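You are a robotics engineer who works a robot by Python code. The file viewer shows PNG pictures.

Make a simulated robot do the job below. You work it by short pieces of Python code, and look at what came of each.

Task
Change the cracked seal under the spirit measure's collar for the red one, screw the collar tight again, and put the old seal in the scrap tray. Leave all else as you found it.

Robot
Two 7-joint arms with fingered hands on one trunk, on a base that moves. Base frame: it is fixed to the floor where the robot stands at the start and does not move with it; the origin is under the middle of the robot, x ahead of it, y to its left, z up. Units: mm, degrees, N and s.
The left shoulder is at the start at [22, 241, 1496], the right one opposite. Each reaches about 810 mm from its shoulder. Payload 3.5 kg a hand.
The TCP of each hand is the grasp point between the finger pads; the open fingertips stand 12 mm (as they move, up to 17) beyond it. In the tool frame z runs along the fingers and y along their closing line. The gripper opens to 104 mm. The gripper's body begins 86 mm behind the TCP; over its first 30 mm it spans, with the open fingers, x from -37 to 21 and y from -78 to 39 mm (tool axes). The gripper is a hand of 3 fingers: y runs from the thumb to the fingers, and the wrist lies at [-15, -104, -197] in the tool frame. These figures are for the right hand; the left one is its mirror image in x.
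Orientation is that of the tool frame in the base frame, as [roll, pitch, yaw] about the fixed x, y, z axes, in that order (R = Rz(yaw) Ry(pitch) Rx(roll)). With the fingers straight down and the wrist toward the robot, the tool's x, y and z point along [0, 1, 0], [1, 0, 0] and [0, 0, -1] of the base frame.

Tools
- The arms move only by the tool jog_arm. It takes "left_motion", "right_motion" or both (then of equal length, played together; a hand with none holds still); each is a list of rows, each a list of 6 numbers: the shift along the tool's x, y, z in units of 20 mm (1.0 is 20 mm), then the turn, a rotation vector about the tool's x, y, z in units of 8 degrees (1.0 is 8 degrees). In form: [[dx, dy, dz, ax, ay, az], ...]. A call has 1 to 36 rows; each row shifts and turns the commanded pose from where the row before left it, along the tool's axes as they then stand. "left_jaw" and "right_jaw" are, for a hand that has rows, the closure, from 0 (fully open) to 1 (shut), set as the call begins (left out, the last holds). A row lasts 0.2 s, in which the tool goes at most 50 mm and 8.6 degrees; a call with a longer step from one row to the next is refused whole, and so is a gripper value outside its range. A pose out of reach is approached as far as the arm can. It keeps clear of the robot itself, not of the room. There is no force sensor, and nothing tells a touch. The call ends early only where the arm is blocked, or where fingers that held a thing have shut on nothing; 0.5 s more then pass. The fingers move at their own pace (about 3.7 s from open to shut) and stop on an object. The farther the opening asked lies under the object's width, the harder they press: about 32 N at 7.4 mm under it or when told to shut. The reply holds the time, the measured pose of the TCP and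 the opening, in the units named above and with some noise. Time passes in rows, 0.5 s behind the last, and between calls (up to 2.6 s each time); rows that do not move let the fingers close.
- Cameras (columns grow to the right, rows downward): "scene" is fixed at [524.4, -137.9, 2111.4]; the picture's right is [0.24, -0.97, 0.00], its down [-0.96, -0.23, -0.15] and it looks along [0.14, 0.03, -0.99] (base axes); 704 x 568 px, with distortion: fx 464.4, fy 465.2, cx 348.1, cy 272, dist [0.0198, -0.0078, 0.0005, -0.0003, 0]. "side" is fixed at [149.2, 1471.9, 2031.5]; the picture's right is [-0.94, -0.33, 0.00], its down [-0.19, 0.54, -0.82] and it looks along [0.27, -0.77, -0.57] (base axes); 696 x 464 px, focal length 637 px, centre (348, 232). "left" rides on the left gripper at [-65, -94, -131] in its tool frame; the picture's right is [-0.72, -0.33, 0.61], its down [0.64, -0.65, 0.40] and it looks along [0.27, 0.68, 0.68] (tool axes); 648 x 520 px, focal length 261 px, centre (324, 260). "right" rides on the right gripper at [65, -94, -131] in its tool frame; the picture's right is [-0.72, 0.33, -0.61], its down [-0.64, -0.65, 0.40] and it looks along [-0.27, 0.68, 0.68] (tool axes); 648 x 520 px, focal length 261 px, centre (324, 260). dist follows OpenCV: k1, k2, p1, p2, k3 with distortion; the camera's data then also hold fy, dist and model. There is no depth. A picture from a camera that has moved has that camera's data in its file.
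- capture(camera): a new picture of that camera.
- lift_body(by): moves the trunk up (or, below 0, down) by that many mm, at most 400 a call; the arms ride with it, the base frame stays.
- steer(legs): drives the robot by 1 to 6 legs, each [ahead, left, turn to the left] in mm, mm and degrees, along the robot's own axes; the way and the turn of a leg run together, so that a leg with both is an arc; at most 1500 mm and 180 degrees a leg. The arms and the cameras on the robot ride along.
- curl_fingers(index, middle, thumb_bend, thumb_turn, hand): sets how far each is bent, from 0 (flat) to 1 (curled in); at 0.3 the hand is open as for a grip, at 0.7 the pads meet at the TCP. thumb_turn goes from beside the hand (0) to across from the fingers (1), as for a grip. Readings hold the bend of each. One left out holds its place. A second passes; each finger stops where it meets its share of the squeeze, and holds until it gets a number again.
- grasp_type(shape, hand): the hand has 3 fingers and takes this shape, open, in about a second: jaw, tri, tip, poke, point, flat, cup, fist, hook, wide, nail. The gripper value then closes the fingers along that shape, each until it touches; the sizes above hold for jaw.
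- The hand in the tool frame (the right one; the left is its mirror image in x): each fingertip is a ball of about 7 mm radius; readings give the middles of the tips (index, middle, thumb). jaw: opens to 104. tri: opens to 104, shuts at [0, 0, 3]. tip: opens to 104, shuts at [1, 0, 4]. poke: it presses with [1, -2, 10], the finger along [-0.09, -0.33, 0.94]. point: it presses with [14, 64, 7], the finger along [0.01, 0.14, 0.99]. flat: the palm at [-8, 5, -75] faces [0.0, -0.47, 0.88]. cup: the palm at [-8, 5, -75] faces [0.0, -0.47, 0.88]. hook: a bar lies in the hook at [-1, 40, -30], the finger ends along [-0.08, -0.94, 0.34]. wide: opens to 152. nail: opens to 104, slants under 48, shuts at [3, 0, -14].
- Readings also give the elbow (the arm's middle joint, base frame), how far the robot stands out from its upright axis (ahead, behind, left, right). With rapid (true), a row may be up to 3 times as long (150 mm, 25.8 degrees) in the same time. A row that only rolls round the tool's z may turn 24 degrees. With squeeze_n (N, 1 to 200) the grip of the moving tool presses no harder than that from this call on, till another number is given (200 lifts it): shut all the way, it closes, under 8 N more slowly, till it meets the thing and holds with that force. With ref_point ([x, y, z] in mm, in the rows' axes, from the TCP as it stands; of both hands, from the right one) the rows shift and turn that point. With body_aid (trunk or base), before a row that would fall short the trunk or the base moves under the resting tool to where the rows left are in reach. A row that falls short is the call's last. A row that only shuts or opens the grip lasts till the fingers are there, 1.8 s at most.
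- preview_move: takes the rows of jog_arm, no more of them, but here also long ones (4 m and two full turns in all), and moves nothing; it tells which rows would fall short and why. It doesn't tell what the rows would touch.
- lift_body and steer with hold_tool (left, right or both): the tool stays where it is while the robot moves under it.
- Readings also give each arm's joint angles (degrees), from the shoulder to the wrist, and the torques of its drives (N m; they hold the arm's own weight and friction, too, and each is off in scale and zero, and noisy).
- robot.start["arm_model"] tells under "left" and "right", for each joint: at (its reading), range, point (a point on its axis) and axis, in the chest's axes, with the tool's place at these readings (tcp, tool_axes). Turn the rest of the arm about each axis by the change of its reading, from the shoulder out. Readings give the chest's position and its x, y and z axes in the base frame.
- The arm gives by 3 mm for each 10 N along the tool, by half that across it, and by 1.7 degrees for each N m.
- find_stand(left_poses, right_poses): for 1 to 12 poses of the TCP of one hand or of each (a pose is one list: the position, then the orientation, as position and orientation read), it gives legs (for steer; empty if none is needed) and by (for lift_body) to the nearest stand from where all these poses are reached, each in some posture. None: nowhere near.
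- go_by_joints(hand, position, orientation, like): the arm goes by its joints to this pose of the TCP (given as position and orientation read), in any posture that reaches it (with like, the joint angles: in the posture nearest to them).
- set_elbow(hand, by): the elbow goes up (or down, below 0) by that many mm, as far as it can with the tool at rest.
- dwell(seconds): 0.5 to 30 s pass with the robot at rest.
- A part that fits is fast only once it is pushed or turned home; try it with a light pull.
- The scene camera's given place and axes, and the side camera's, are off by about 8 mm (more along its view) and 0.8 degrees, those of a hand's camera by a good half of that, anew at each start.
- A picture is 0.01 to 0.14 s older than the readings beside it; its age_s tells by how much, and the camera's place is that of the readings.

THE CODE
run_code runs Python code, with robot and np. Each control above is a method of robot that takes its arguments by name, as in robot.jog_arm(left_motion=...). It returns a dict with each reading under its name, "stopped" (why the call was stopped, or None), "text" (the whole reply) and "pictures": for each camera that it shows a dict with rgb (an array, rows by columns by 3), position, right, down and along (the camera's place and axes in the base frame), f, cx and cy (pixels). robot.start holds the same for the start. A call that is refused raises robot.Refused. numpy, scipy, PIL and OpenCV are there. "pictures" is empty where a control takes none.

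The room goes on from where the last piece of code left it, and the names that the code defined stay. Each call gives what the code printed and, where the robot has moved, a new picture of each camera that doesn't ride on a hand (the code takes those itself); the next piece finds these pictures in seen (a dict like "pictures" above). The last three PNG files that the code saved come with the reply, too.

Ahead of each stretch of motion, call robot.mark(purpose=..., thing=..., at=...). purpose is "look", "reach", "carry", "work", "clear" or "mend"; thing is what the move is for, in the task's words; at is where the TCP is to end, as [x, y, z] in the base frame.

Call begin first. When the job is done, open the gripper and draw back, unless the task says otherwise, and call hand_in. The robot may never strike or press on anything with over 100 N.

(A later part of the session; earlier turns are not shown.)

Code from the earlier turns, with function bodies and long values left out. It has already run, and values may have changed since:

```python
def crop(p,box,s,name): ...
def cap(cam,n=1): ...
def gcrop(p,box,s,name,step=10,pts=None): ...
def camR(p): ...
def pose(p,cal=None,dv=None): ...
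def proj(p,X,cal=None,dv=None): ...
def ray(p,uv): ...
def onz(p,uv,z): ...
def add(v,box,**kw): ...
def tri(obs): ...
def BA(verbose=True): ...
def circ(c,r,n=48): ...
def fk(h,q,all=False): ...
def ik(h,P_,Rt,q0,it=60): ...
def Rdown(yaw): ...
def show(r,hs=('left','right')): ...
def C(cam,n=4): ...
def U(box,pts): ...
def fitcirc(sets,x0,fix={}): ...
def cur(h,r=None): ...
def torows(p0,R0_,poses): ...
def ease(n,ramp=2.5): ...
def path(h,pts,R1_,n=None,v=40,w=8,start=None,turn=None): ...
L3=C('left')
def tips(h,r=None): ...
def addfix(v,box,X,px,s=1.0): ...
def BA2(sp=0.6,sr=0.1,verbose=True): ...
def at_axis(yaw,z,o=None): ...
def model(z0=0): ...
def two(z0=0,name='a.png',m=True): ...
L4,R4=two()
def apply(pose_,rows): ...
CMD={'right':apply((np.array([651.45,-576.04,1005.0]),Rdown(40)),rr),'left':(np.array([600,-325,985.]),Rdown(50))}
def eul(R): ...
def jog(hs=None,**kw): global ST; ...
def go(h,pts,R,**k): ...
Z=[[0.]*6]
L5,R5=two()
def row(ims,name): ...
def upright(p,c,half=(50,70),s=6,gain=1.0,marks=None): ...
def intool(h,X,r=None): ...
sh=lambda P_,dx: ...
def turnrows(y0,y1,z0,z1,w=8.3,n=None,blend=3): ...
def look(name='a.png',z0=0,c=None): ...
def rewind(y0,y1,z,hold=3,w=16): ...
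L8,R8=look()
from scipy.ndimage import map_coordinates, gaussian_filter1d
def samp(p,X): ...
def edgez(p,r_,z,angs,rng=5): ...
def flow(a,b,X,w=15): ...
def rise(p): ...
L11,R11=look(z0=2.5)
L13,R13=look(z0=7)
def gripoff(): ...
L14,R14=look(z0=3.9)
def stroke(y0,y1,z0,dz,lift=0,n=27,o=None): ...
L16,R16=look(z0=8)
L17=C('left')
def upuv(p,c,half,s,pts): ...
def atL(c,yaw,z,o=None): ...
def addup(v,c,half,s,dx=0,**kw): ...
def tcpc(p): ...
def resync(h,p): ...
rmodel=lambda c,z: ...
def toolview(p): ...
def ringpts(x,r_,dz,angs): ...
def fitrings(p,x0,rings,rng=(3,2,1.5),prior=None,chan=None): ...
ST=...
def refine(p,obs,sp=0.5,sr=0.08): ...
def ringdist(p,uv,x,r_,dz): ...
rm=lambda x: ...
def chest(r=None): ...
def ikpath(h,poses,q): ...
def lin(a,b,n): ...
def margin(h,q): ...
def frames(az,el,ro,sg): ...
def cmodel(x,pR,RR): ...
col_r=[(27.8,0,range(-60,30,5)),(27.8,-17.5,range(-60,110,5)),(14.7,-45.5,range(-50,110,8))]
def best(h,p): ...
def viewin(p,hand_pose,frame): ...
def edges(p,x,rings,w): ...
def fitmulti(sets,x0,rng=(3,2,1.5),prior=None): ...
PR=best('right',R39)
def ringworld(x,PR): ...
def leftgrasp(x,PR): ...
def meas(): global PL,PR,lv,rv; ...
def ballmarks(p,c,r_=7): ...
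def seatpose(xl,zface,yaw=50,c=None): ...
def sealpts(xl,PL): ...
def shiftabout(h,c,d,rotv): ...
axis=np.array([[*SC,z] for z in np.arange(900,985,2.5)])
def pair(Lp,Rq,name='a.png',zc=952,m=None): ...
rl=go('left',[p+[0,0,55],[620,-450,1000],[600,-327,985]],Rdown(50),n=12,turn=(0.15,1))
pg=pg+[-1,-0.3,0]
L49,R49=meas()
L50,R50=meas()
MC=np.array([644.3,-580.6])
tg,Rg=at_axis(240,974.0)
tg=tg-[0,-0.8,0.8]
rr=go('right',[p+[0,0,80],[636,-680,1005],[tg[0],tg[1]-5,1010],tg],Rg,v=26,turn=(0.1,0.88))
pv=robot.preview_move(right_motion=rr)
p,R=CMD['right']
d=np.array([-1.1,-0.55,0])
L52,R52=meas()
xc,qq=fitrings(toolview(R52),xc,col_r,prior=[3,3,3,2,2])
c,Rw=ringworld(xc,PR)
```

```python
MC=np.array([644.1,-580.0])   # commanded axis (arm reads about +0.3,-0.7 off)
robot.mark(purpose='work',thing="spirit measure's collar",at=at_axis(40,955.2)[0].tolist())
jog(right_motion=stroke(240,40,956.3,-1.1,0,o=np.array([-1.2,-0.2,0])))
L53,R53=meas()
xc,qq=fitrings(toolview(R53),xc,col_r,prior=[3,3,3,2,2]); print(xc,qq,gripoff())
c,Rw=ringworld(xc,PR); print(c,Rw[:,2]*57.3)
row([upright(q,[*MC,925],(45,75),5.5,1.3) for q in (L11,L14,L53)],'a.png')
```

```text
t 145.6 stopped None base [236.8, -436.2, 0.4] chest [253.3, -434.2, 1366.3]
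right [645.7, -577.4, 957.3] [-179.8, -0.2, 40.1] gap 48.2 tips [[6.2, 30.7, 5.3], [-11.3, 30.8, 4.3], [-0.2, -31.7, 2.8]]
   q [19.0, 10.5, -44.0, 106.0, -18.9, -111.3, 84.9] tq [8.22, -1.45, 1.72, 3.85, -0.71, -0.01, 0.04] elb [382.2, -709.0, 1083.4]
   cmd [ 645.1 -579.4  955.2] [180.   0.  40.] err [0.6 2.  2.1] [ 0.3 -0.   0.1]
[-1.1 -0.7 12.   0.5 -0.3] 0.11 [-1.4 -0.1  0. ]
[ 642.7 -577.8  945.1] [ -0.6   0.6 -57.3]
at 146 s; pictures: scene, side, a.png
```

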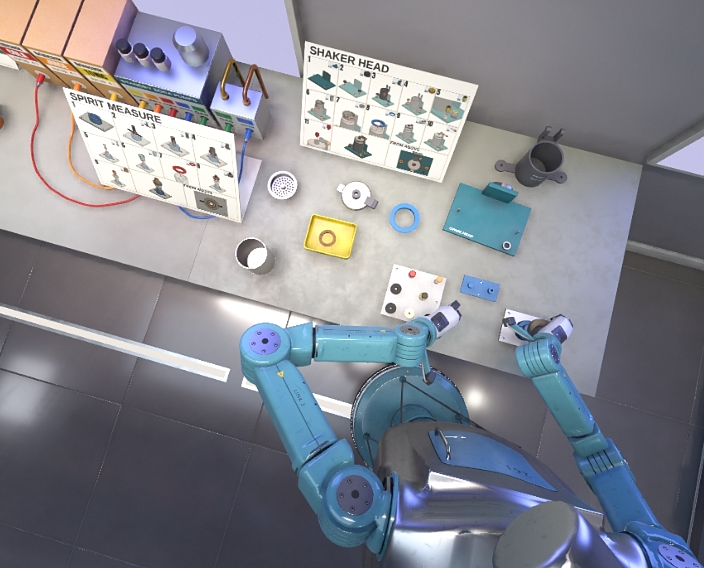

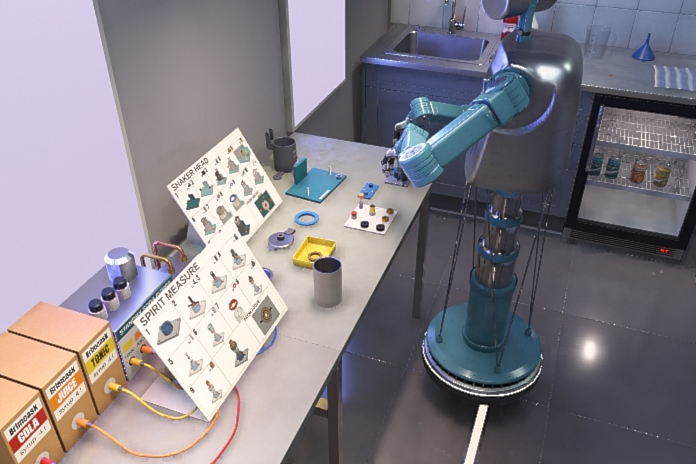

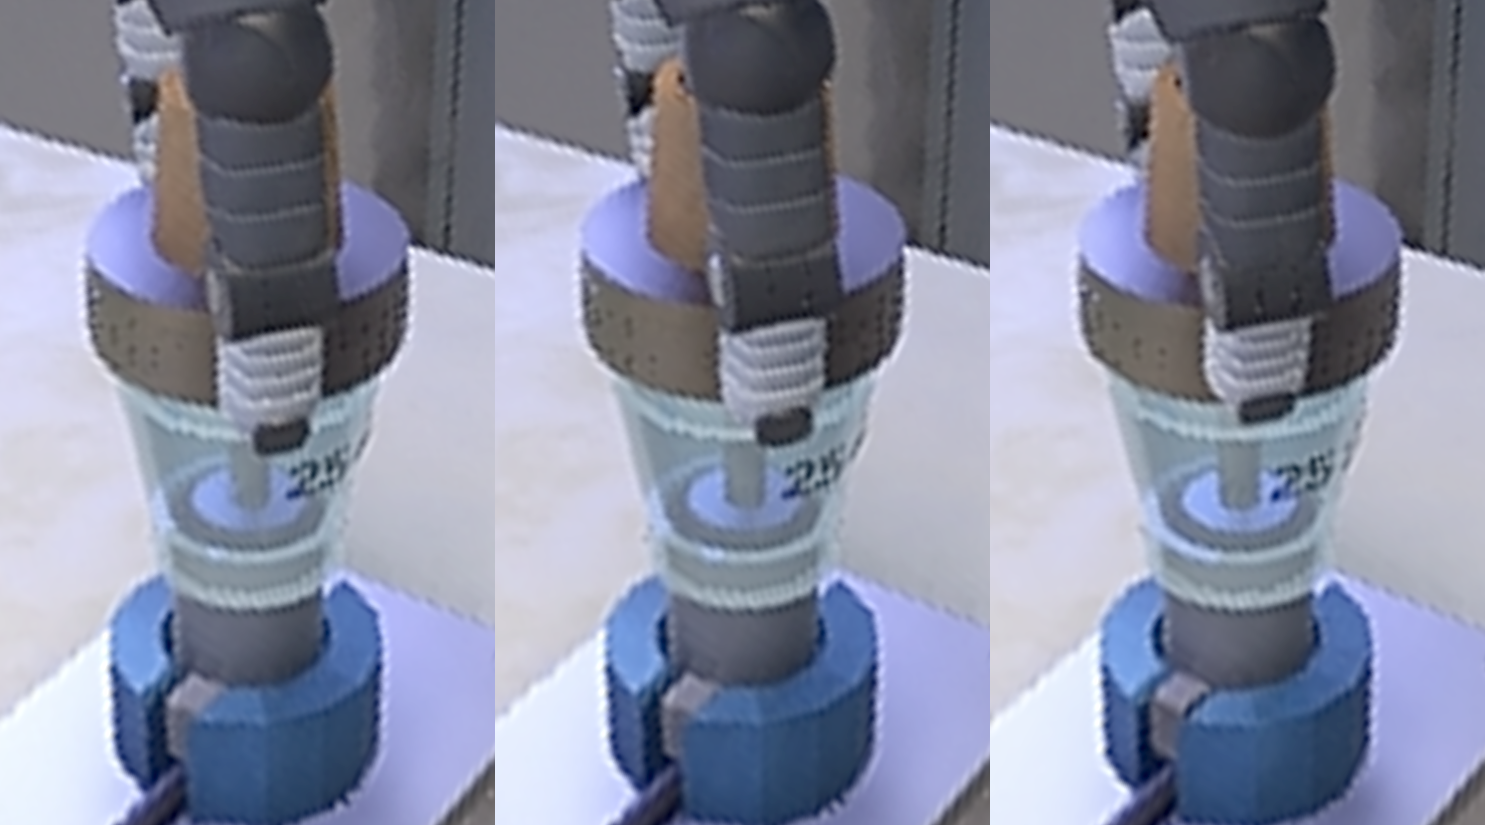

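```python
def rel(p,angs=np.arange(70,104,2)):
    a=np.radians(angs); c0=np.array([645,-579.9])
    def prof(r_,zs):
        X=np.stack(np.broadcast_arrays(c0[0]+r_*np.cos(a)[:,None],c0[1]+r_*np.sin(a)[:,None],zs[None,:]),-1); return samp(p,X).mean(0)
    def ed(r_,z0,z1):
        zs=np.arange(z0,z1,0.05); g=np.linalg.norm(gaussian_filter1d(prof(r_,zs),8,axis=0,order=1),axis=1); return zs[g.argmax()]
    b=ed(27.8,937,951); g=ed(16,878,896)
    return round(b,2),round(g,2),round(b-g,2)
for n_,q in(('L3',L3),('L4',L4),('L8',L8),('L11',L11),('L14',L14),('L52',L52),('L53',L53)): print(n_,rel(q))
MC=np.array([644.4,-580.3]); off=np.array([-1.2,-1.5,0])
robot.mark(purpose='reach',thing="spirit measure's collar",at=at_axis(240,955.0)[0].tolist())
jog(right_motion=rewind(40,240,955.0),right_jaw=0.3,rapid=True)
L54,R54=meas(); print(rel(L54))
xc,qq=fitrings(toolview(R54),xc,col_r,prior=[3,3,3,2,2]); print(xc,qq)
c,Rw=ringworld(xc,PR); print(c,Rw[:,2]*57.3)
row([upright(q,[*MC,925],(45,75),5.5,1.3) for q in (L14,L52,L54)],'a.png')
```

```text
L3 (np.float64(939.35), np.float64(891.0), np.float64(48.35))
L4 (np.float64(940.3), np.float64(891.9), np.float64(48.4))
L8 (np.float64(941.55), np.float64(892.0), np.float64(49.55))
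L11 (np.float64(942.9), np.float64(892.55), np.float64(50.35))
L14 (np.float64(944.2), np.float64(892.55), np.float64(51.65))
L52 (np.float64(943.65), np.float64(890.75), np.float64(52.9))
L53 (np.float64(944.2), np.float64(892.4), np.float64(51.8))
t 150.7 stopped None base [236.8, -436.2, 0.4] chest [254.2, -435.1, 1364.8]
right [642.8, -581.6, 957.2] [-180.0, 0.0, -119.7] gap 71.9 tips [[5.9, 44.2, 3.6], [-10.2, 44.1, 3.7], [0.2, -44.9, 3.1]]
   q [57.8, 25.4, -71.3, 67.9, 95.1, -94.4, -111.5] tq [13.47, 0.43, 4.02, 1.67, 0.33, -0.26, 0.04] elb [515.2, -774.6, 1212.1]
   cmd [ 642.5 -580.6  955. ] [-180.    0. -120.] err [ 0.3 -1.   2.2] [-0.  -0.   0.3]
(np.float64(943.3), np.float64(892.15), np.float64(51.15))
[-1.3 -1.  13.9  0.5  0.3] 0.11
[ 644.3 -580.9  943.1] [  0.3  -0.5 -57.3]
at 151 s; pictures: scene, side, a.png
```

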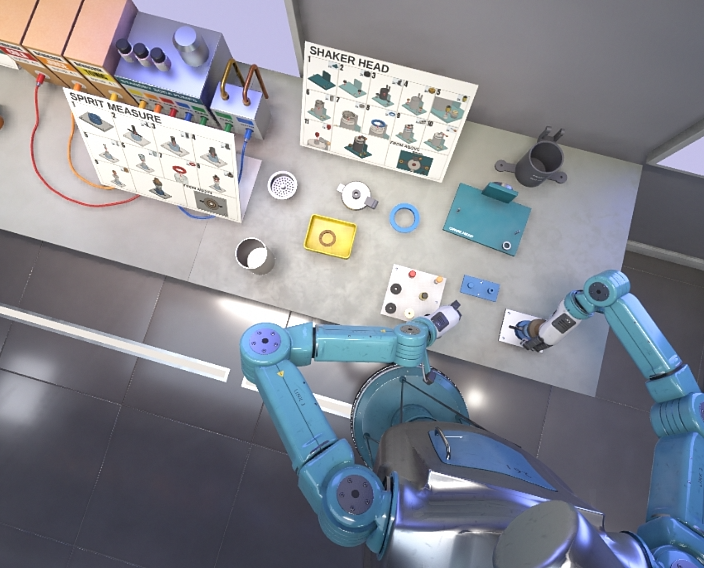

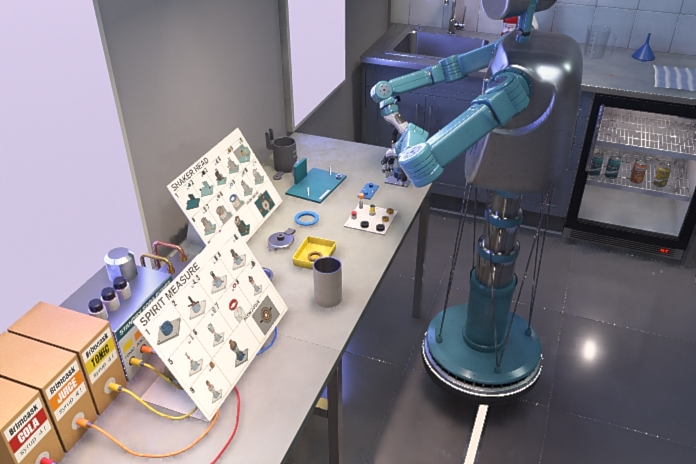

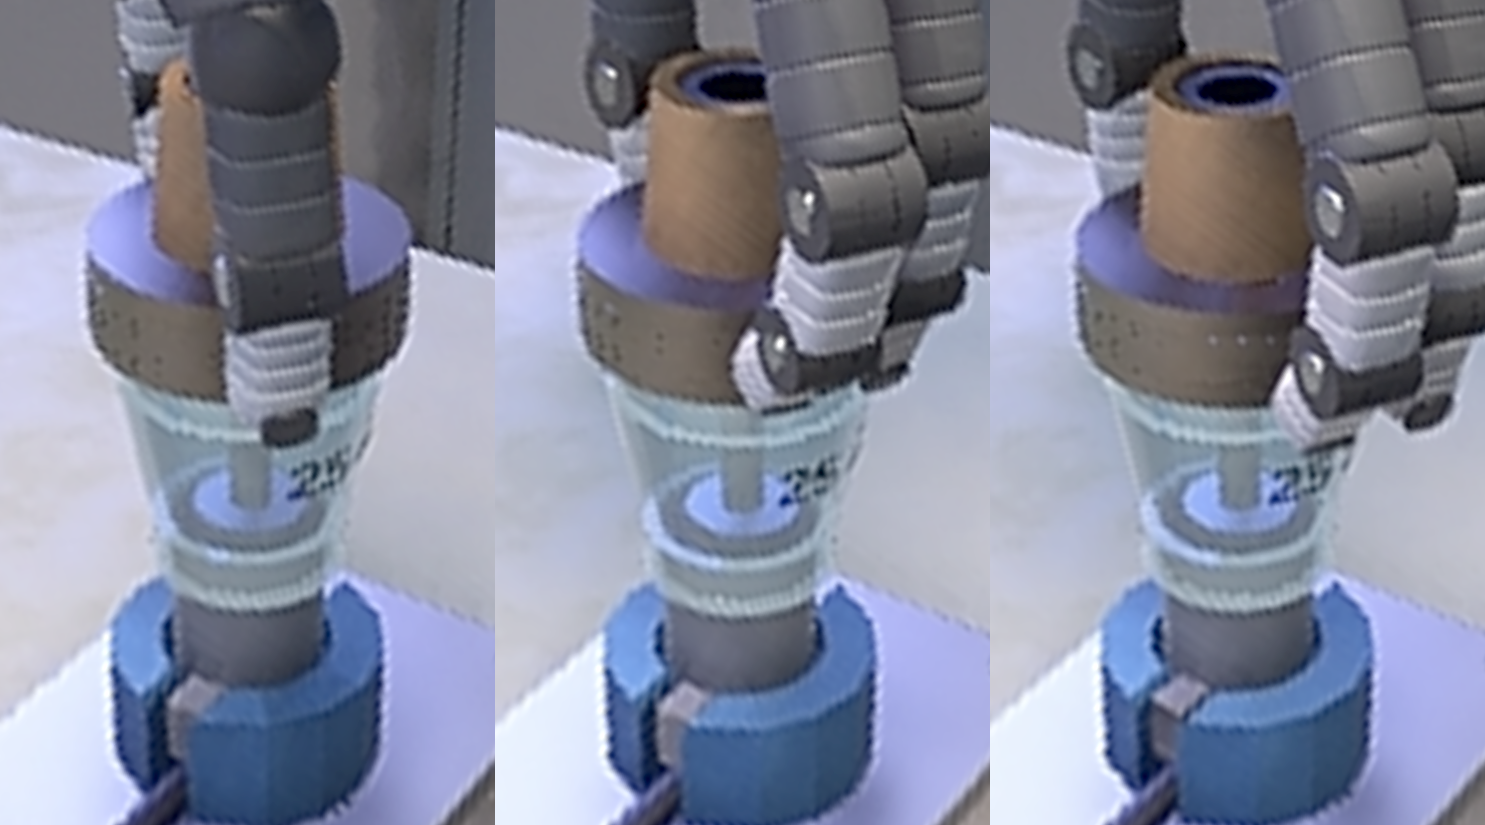

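```python
robot.mark(purpose='work',thing="spirit measure's collar",at=at_axis(40,953.4)[0].tolist())
jog(right_motion=Z,right_jaw=1.0,squeeze_n=16); print(gripoff())
if 40<ST['right_finger_gap']<58:
    jog(right_motion=stroke(240,40,955.0,-1.6,0))
    L55,R55=meas(); print(rel(L55),gripoff())
    if ST['stopped'] is None and abs(ST['right_orientation'][2]-40)<0.7:
        robot.mark(purpose='reach',thing="spirit measure's collar",at=at_axis(240,952.6)[0].tolist())
        jog(right_motion=rewind(40,240,952.6),right_jaw=0.3,rapid=True)
L56,R56=meas(); print(rel(L56))
xc,qq=fitrings(toolview(R56),xc,col_r,prior=[3,3,3,2,2]); print(xc,qq)
c,Rw=ringworld(xc,PR); print(c,Rw[:,2]*57.3)
row([upright(q,[*MC,925],(45,75),5.5,1.3) for q in (L3,L54,L56)],'a.png')
```

```text
t 152.2 stopped None base [236.8, -436.2, 0.4] chest [254.2, -435.2, 1364.8]
right [642.8, -581.7, 956.8] [-179.9, 0.0, -119.8] gap 48.6 tips [[5.7, 30.8, 4.0], [-10.7, 32.2, 3.8], [0.6, -31.8, 3.2]]
   q [57.7, 25.4, -71.3, 67.9, 95.0, -94.3, -111.3] tq [13.02, 0.59, 4.33, 1.94, 0.44, -0.15, 0.07] elb [515.2, -774.6, 1212.1]
   cmd [ 642.5 -580.6  955. ] [-180.    0. -120.] err [ 0.3 -1.1  1.8] [-0.  -0.1  0.2]
[-0.9  0.2  0. ]
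t 158.1 stopped None base [236.8, -436.2, 0.4] chest [254.0, -435.2, 1365.1]
right [644.5, -580.4, 955.8] [179.9, 0.0, 39.9] gap 47.8 tips [[5.7, 30.8, 4.0], [-10.7, 31.5, 3.9], [0.6, -31.8, 3.2]]
   q [20.0, 11.5, -45.8, 105.7, -17.7, -111.8, 86.9] tq [5.79, -1.34, 1.66, 2.88, -0.31, -0.06, 0.05] elb [388.2, -715.9, 1085.8]
   cmd [ 645.  -579.5  953.4] [180.   0.  40.] err [-0.5 -0.9  2.4] [-0.1 -0.1 -0.1]
(np.float64(943.4), np.float64(892.5), np.float64(50.9)) [-0.9  0.1  0. ]
t 163.1 stopped None base [236.8, -436.2, 0.4] chest [254.2, -435.0, 1365.3]
right [642.2, -581.0, 952.4] [179.8, 0.3, -119.6] gap 71.5 tips [[6.1, 43.5, 4.2], [-11.0, 43.1, 4.9], [0.4, -44.9, 2.3]]
   q [58.2, 25.5, -73.1, 67.3, 96.3, -93.0, -112.3] tq [13.41, 0.51, 4.06, 1.84, 0.34, -0.26, 0.12] elb [518.1, -777.7, 1212.3]
   cmd [ 642.5 -580.6  952.6] [-180.    0. -120.] err [-0.3 -0.4 -0.2] [0.4 0.  0.4]
(np.float64(941.9), np.float64(891.9), np.float64(50.0))
[-1.3 -2.5 10.7  0.9  0.7] 0.15
[ 645.1 -580.   941.5] [  0.5  -0.7 -57.3]
at 163 s; pictures: scene, side, a.png
```

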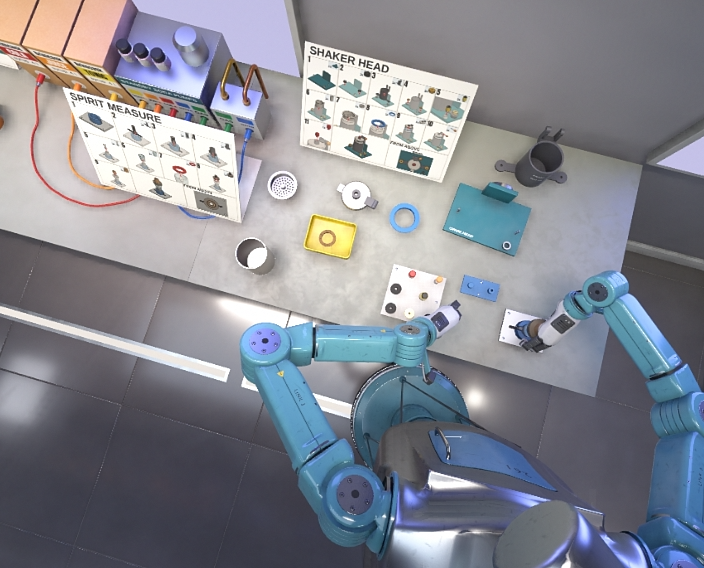

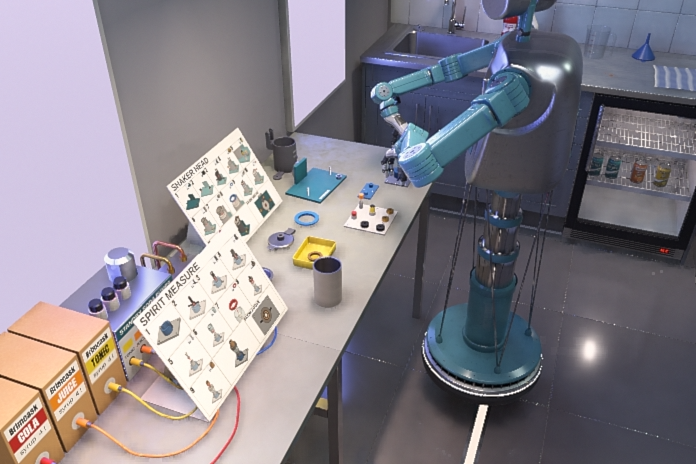

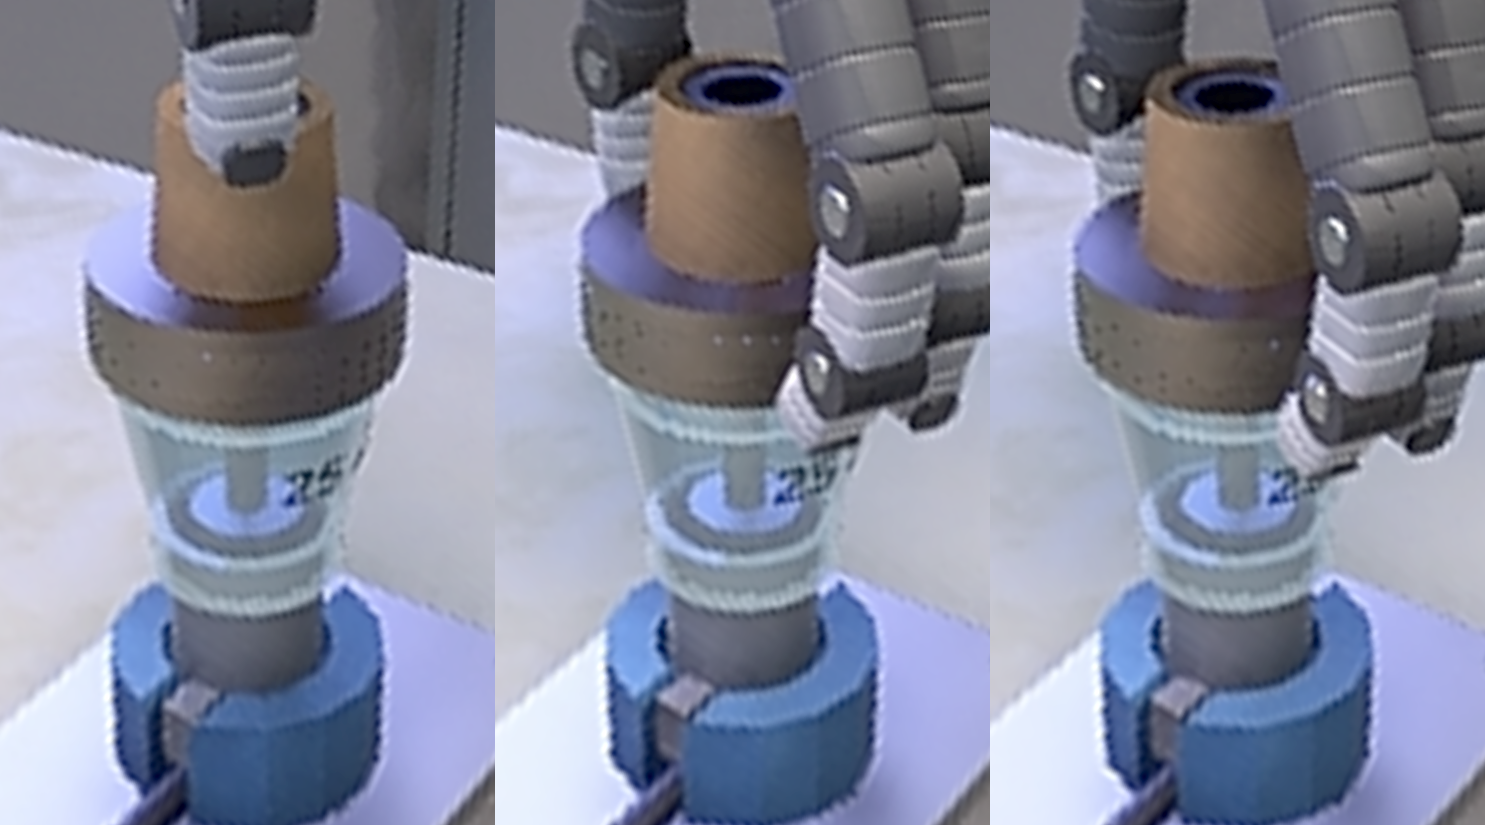

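```python
robot.mark(purpose='work',thing="spirit measure's collar",at=at_axis(40,951.8)[0].tolist())
jog(right_motion=[[0,0,-0.9/20,0,0,0]]+Z*3,right_jaw=1.0,squeeze_n=16); print(gripoff())
if 40<ST['right_finger_gap']<58:
    jog(right_motion=stroke(240,40,953.5,-1.7,0))
L57,R57=meas(); print(rel(L57),gripoff())
xc,qq=fitrings(toolview(R57),xc,col_r,prior=[3,3,3,2,2]); print(xc,qq)
c,Rw=ringworld(xc,PR); print(c,Rw[:,2]*57.3)
row([upright(q,[*MC,925],(45,75),5.5,1.3) for q in (L5,L55,L57)],'a.png')
```

```text
t 165.1 stopped None base [236.8, -436.2, 0.4] chest [254.1, -435.2, 1365.3]
right [641.7, -580.8, 954.4] [-179.9, 0.4, -120.0] gap 47.5 tips [[6.0, 30.3, 2.9], [-11.2, 31.2, 4.5], [0.0, -33.0, 3.3]]
   q [58.4, 25.4, -73.1, 67.2, 96.3, -93.1, -112.1] tq [12.98, 0.77, 4.37, 1.99, 0.47, -0.22, 0.07] elb [519.7, -773.3, 1213.5]
   cmd [ 642.5 -580.6  953.5] [-180.    0. -120.] err [-0.8 -0.2  0.9] [ 0.3 -0.3 -0. ]
[-1.3 -0.7  0. ]
t 170.8 stopped None base [236.8, -436.2, 0.4] chest [253.4, -434.5, 1365.7]
right [643.8, -579.0, 953.0] [-179.8, 0.1, 40.4] gap 47.3 tips [[7.1, 30.5, 4.6], [-11.1, 30.2, 3.6], [0.2, -32.6, 2.9]]
   q [21.5, 13.2, -47.9, 105.3, -14.7, -111.8, 89.1] tq [7.52, -1.25, 2.02, 3.93, -0.41, 0.01, 0.08] elb [390.5, -720.4, 1088.6]
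   cmd [ 645.9 -580.   951.8] [180.   0.  40.] err [-2.1  1.   1.2] [0.1 0.2 0.4]
(np.float64(941.25), np.float64(891.9), np.float64(49.35)) [-0.9 -0.7  0. ]
[-0.5 -2.4  9.6 -0.2  0.4] 0.16
[ 642.  -577.6  942.8] [  0.2   0.2 -57.3]
at 171 s; pictures: scene, side, a.png
```

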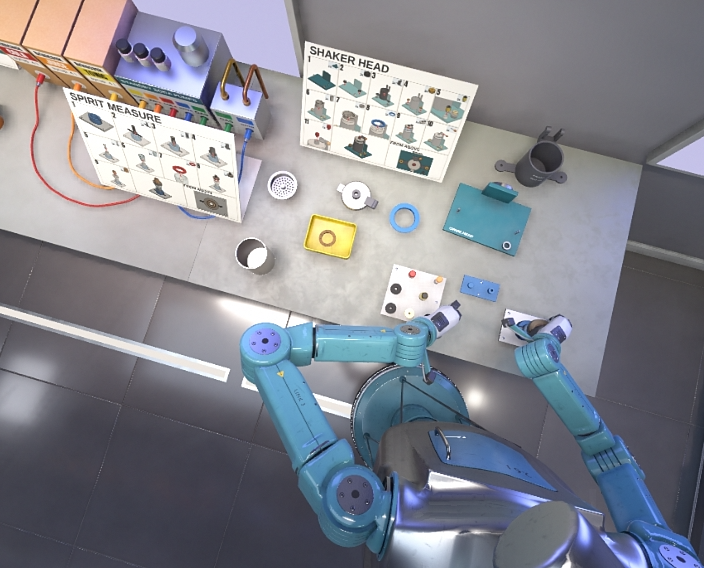

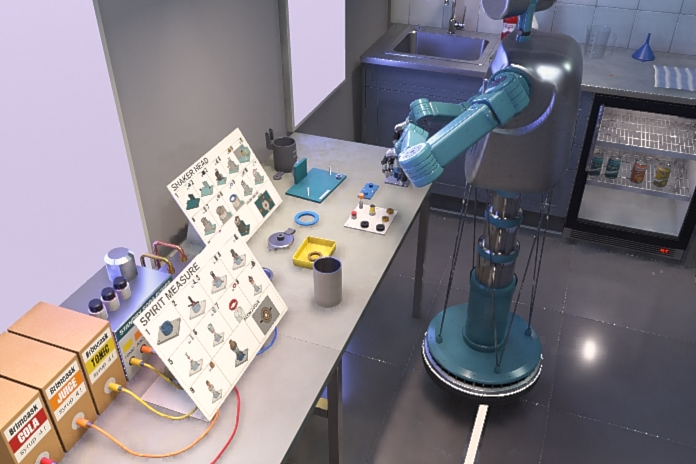

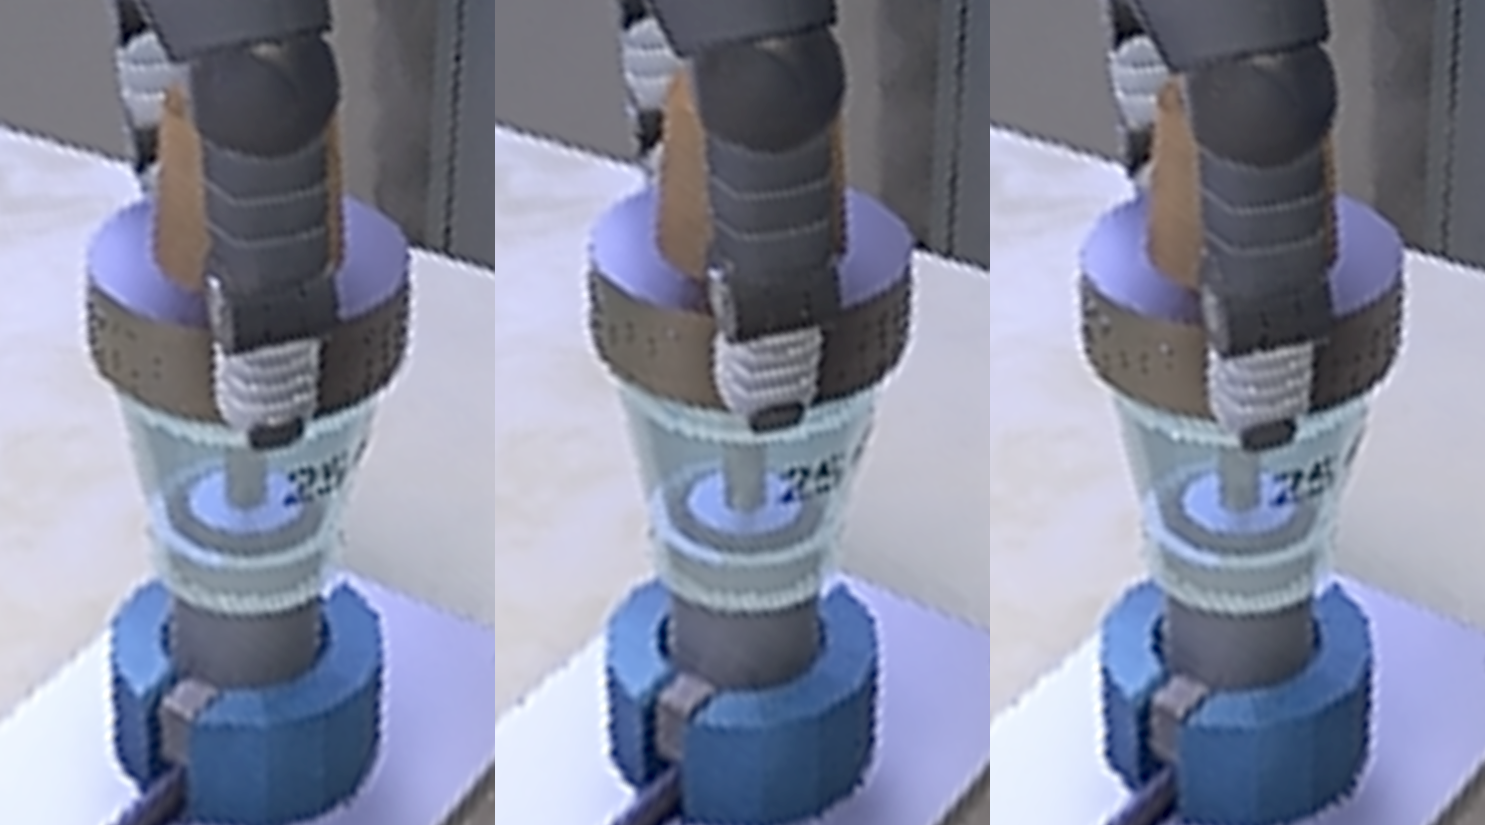

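```python
robot.mark(purpose='reach',thing="spirit measure's collar",at=at_axis(230,952.8)[0].tolist())
jog(right_motion=rewind(40,230,952.8),right_jaw=0.3,rapid=True)
L58,R58=meas(); print(rel(L58))
xc,qq=fitrings(toolview(R58),xc,col_r,prior=[3,3,3,2,2]); print(xc,qq)
robot.mark(purpose='work',thing="spirit measure's collar",at=at_axis(90,951.7)[0].tolist())
jog(right_motion=Z,right_jaw=1.0,squeeze_n=26); og=gripoff(); print(og)
L59,R59=meas()
if 38<ST['right_finger_gap']<58:
    jog(right_motion=stroke(230,140,952.8,-0.8,0,n=14,o=og))
L60,R60=meas(); print(rel(L60),gripoff())
row([upright(q,[*MC,925],(45,75),5.5,1.3) for q in (L3,L58,L60)],'a.png')
row([gcrop(p,(255,255,375,385),6,None) for p in(R59,R60)],'b.png')
```

```text
t 175.4 stopped None base [236.8, -436.2, 0.4] chest [253.4, -435.4, 1366.2]
right [643.0, -580.9, 954.2] [179.8, 0.1, -129.3] gap 74.4 tips [[7.3, 43.5, 4.1], [-11.1, 43.2, 4.2], [0.8, -45.4, 2.8]]
   q [57.7, 28.9, -73.5, 71.0, 98.8, -87.1, -104.3] tq [12.55, 0.94, 4.21, 1.85, 0.37, -0.03, 0.08] elb [509.5, -792.2, 1214.0]
   cmd [ 642.5 -580.3  952.8] [ 180.    0. -130.] err [ 0.5 -0.6  1.4] [0.2 0.1 0.7]
(np.float64(940.9), np.float64(892.0), np.float64(48.9))
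[-1.2 -2.5 12.   0.8  0.6] 0.11
t 177.4 stopped None base [236.8, -436.2, 0.4] chest [253.4, -435.6, 1366.2]
right [641.9, -580.0, 951.4] [-180.0, 0.2, -129.4] gap 43.7 tips [[5.2, 29.0, 4.4], [-12.6, 28.2, 4.2], [-0.2, -34.0, 2.9]]
   q [57.6, 28.8, -73.5, 71.0, 98.7, -86.9, -104.1] tq [13.34, 0.47, 4.48, 2.09, 0.55, -0.1, 0.07] elb [509.5, -792.2, 1214.0]
   cmd [ 642.5 -580.3  952.8] [ 180.    0. -130.] err [-0.6  0.3 -1.4] [ 0.2 -0.1  0.6]
[-1.9 -2.3  0. ]
t 180.7 stopped None base [236.8, -436.2, 0.4] chest [253.5, -435.3, 1366.6]
right [644.1, -579.2, 951.3] [179.9, 0.0, 140.2] gap 42.3 tips [[6.5, 28.2, 4.4], [-11.5, 29.7, 4.1], [0.8, -33.7, 3.3]]
   q [38.8, 49.0, -66.1, 110.0, 47.8, -46.8, 8.3] tq [8.25, 4.3, 4.59, 3.14, -0.03, 0.44, 0.07] elb [414.8, -883.6, 1199.6]
   cmd [ 644.4 -577.3  952. ] [180.   0. 140.] err [-0.3 -1.9 -0.7] [ 0.1 -0.1  0.2]
(np.float64(941.5), np.float64(892.95), np.float64(48.55)) [-0.8 -2.   0. ]
at 181 s; pictures: scene, side, a.png, b.png
```

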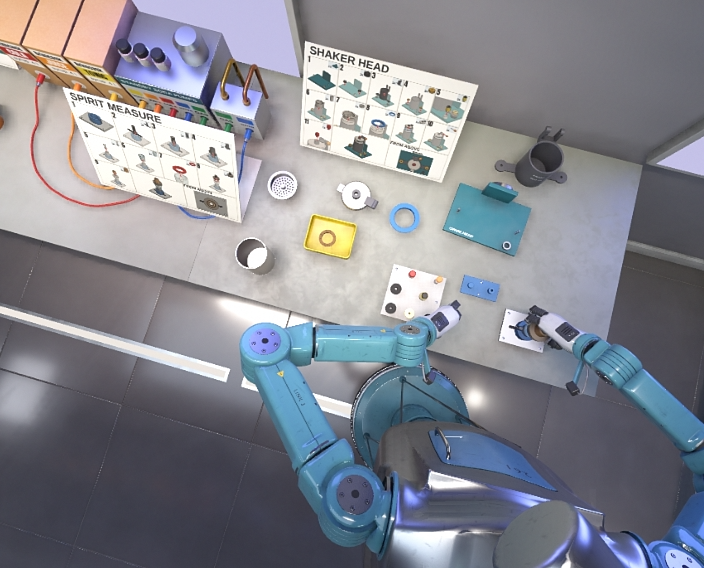

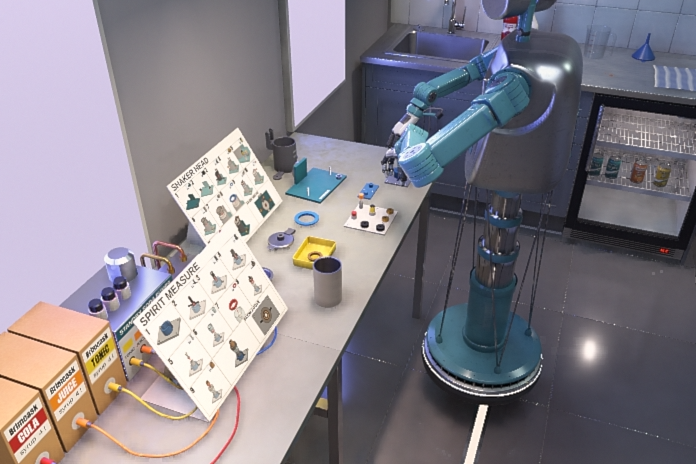

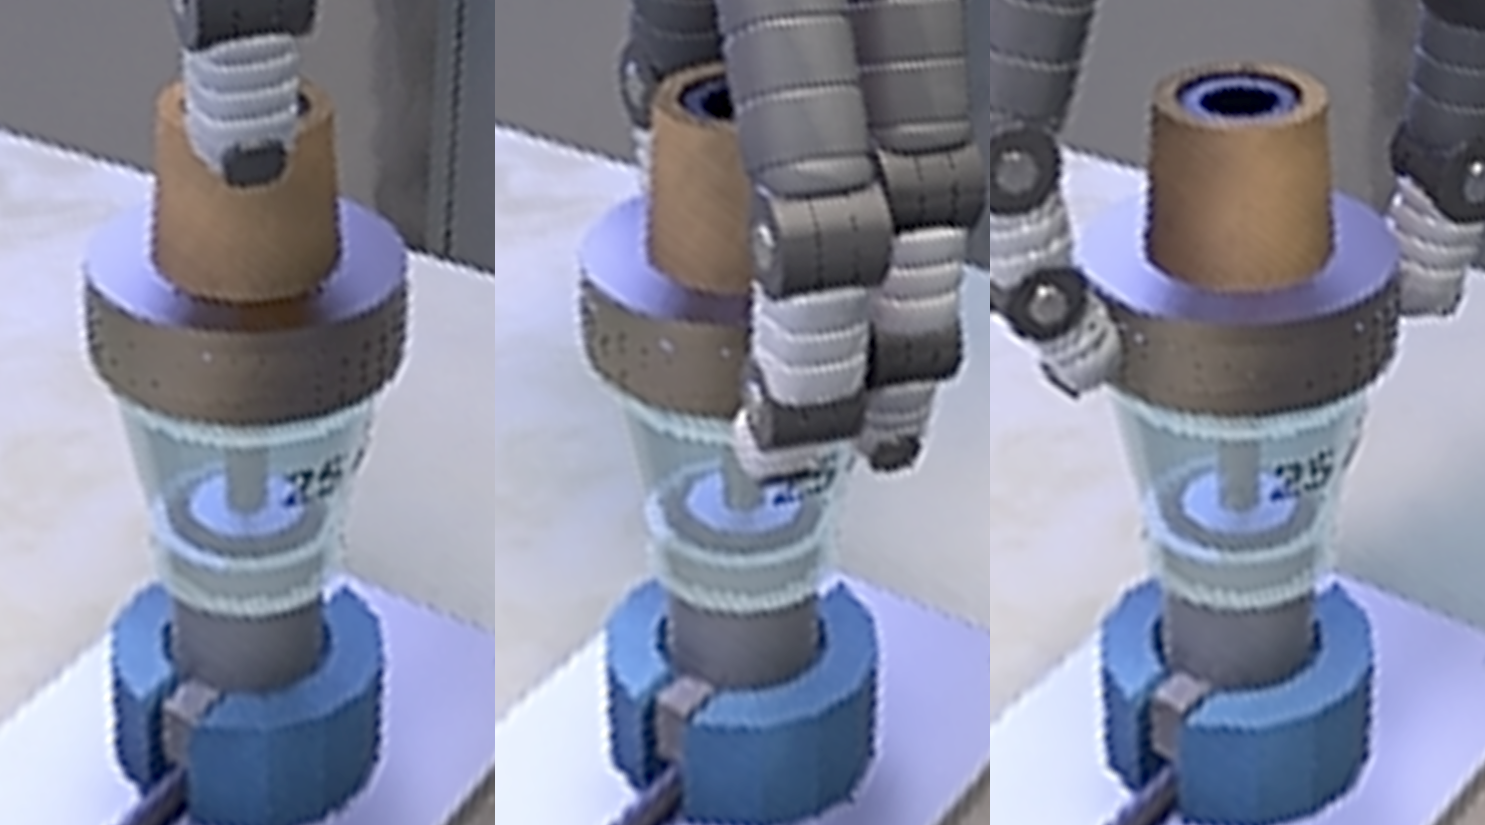

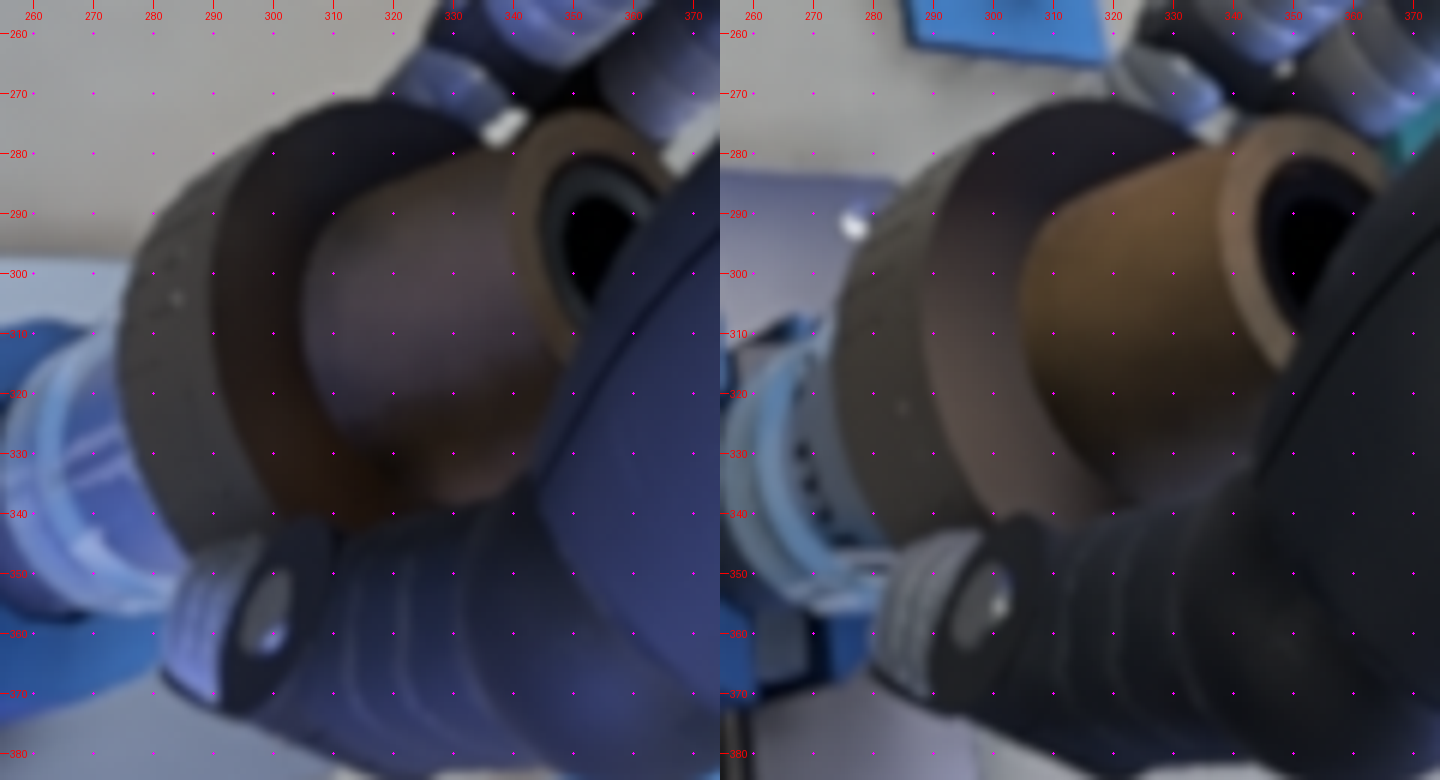

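```python
og=np.array([-1.2,-2.0,0])
jog(right_motion=stroke(140,100,951.6,-0.4,0,n=8,o=og))
L61,R61=meas(); print(rel(L61),gripoff())
row([upright(q,[*MC,925],(45,75),5.5,1.3) for q in (L3,L60,L61)],'a.png')
row([gcrop(p,(255,255,375,385),6,None) for p in(R60,R61)],'b.png')
```

```text
t 182.6 stopped None base [236.8, -436.2, 0.4] chest [253.2, -435.1, 1366.6]
right [645.3, -577.9, 951.1] [179.9, -0.3, 101.0] gap 41.7 tips [[6.5, 28.2, 4.4], [-10.1, 28.6, 3.7], [-2.6, -34.4, 3.1]]
   q [26.2, 39.9, -56.9, 117.3, 12.6, -71.1, 53.6] tq [5.83, 3.79, 3.56, 2.2, -0.27, -0.42, 0.27] elb [390.5, -848.5, 1144.8]
   cmd [ 646.2 -578.8  951.2] [-180.    0.  100.] err [-0.9  0.9 -0.1] [ 0.3 -0.   1. ]
(np.float64(942.6), np.float64(893.4), np.float64(49.2)) [-2.2 -2.6  0. ]
at 183 s; pictures: scene, side, a.png, b.png
```

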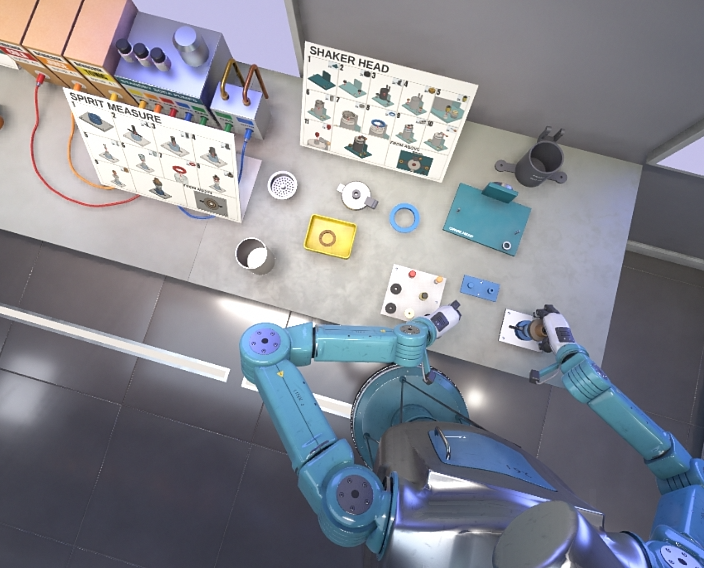

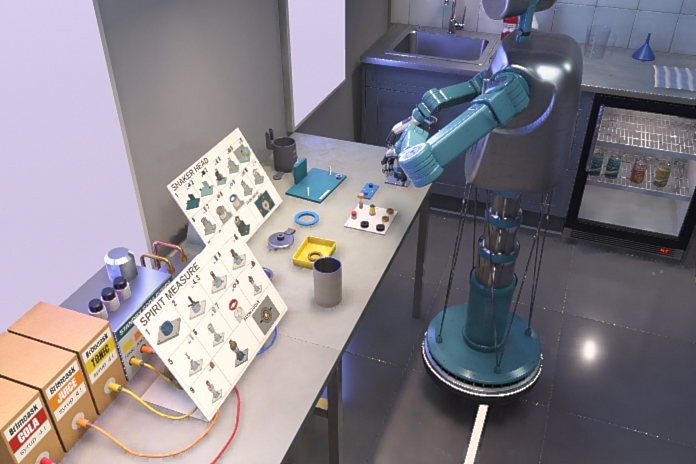

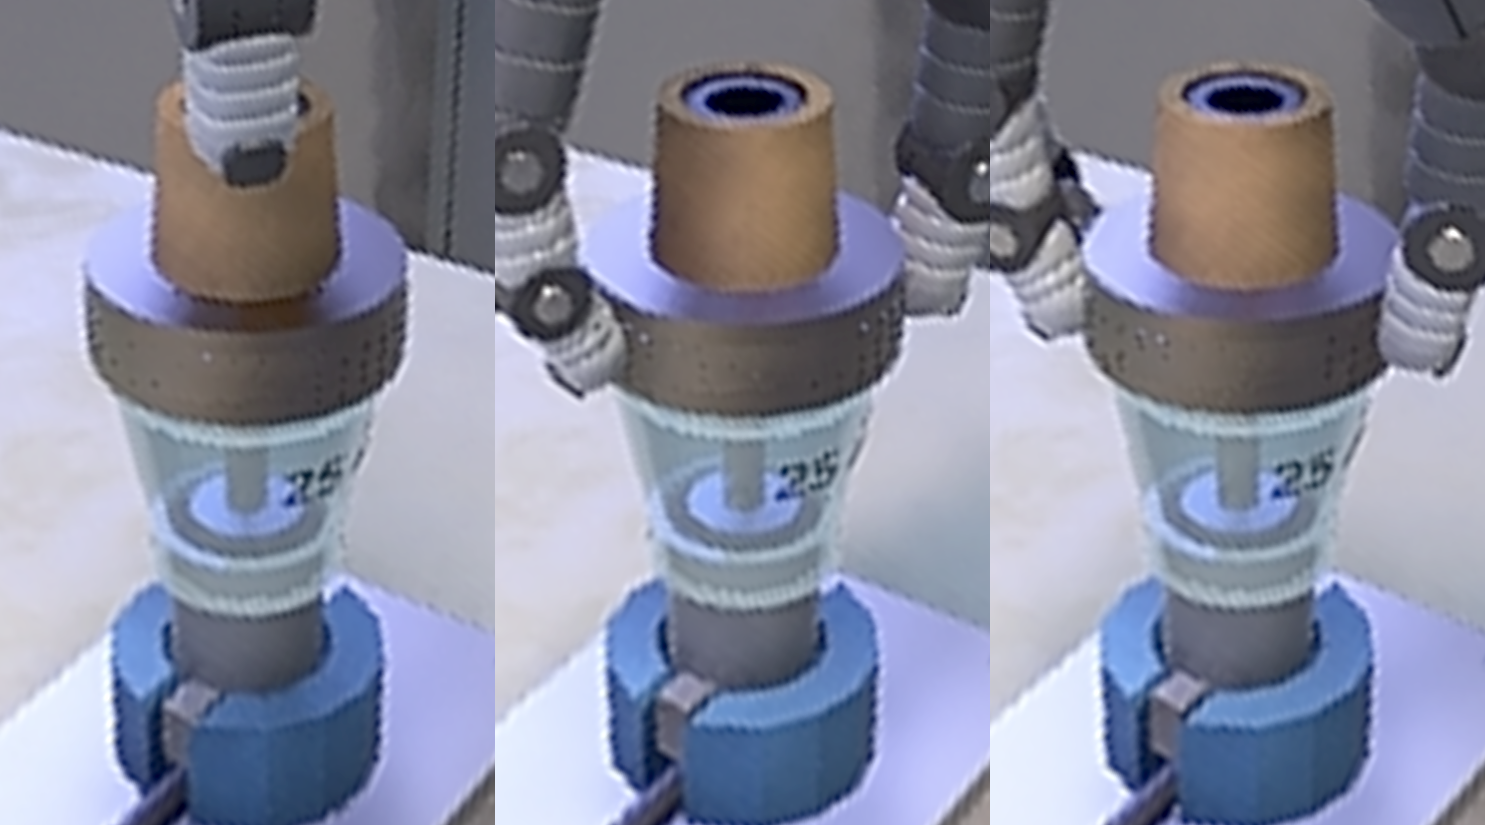

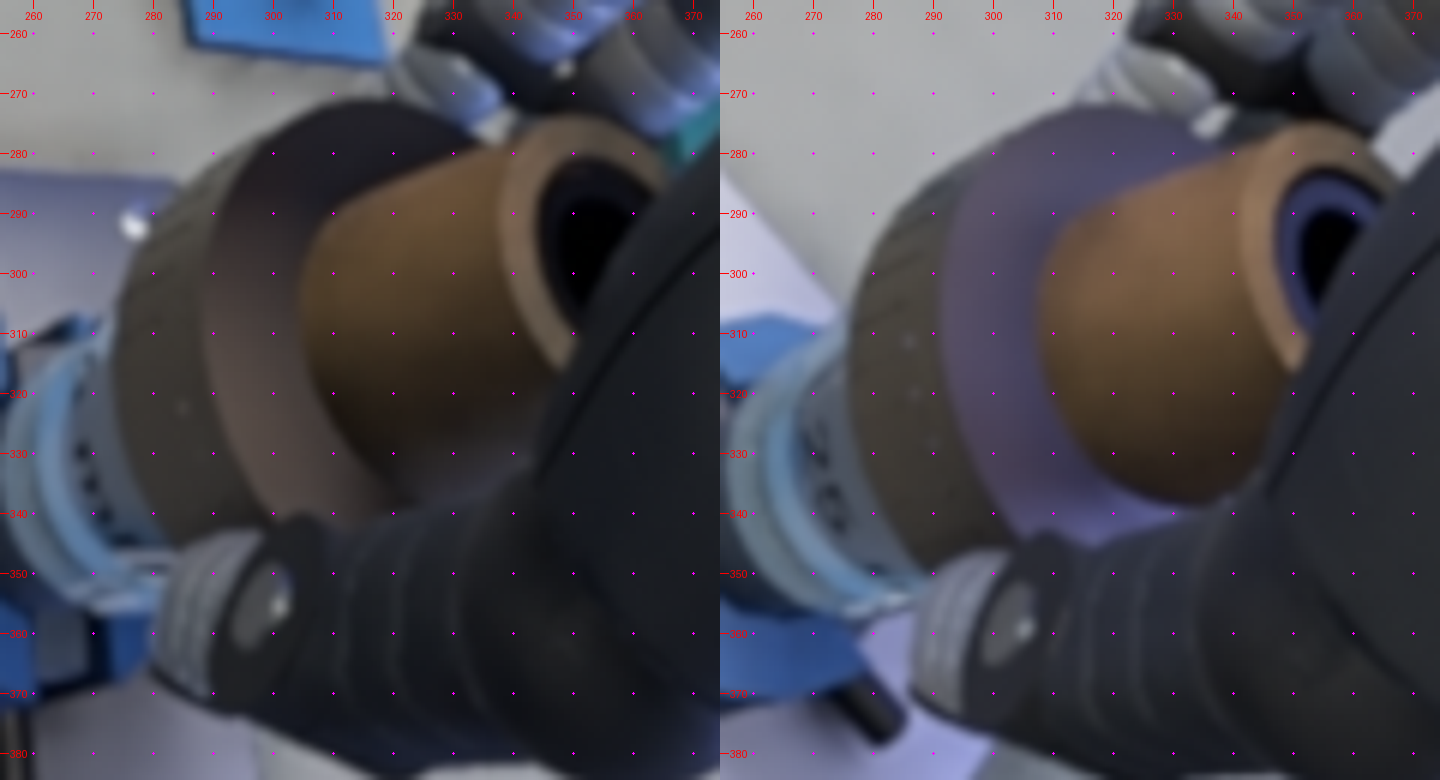

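```python
jog(right_motion=stroke(100,85,951.2,-0.1,0,n=5,o=np.array([-2.8,-2.3,0])))
L62,R62=meas(); print(rel(L62),gripoff())
row([upright(q,[*MC,925],(45,75),5.5,1.3) for q in (L3,L61,L62)],'a.png')
row([gcrop(p,(255,255,375,385),6,None) for p in(R61,R62)],'b.png')
```

```text
t 183.9 stopped None base [236.8, -436.2, 0.4] chest [253.4, -434.9, 1366.6]
right [644.4, -576.5, 952.6] [179.7, -0.2, 86.6] gap 40.9 tips [[6.4, 25.2, 4.5], [-10.8, 30.4, 4.3], [-4.8, -33.5, 2.5]]
   q [23.9, 33.7, -55.1, 116.8, 4.1, -82.4, 64.0] tq [6.5, 4.7, 3.86, 2.2, -0.58, -1.07, 0.55] elb [389.5, -821.3, 1125.4]
   cmd [ 646.9 -577.7  951.1] [180.   0.  85.] err [-2.5  1.2  1.5] [ 0.2 -0.3  1.6]
(np.float64(944.0), np.float64(893.9), np.float64(50.1)) [-3.5 -2.5  0. ]
at 184 s; pictures: scene, side, a.png, b.png
```

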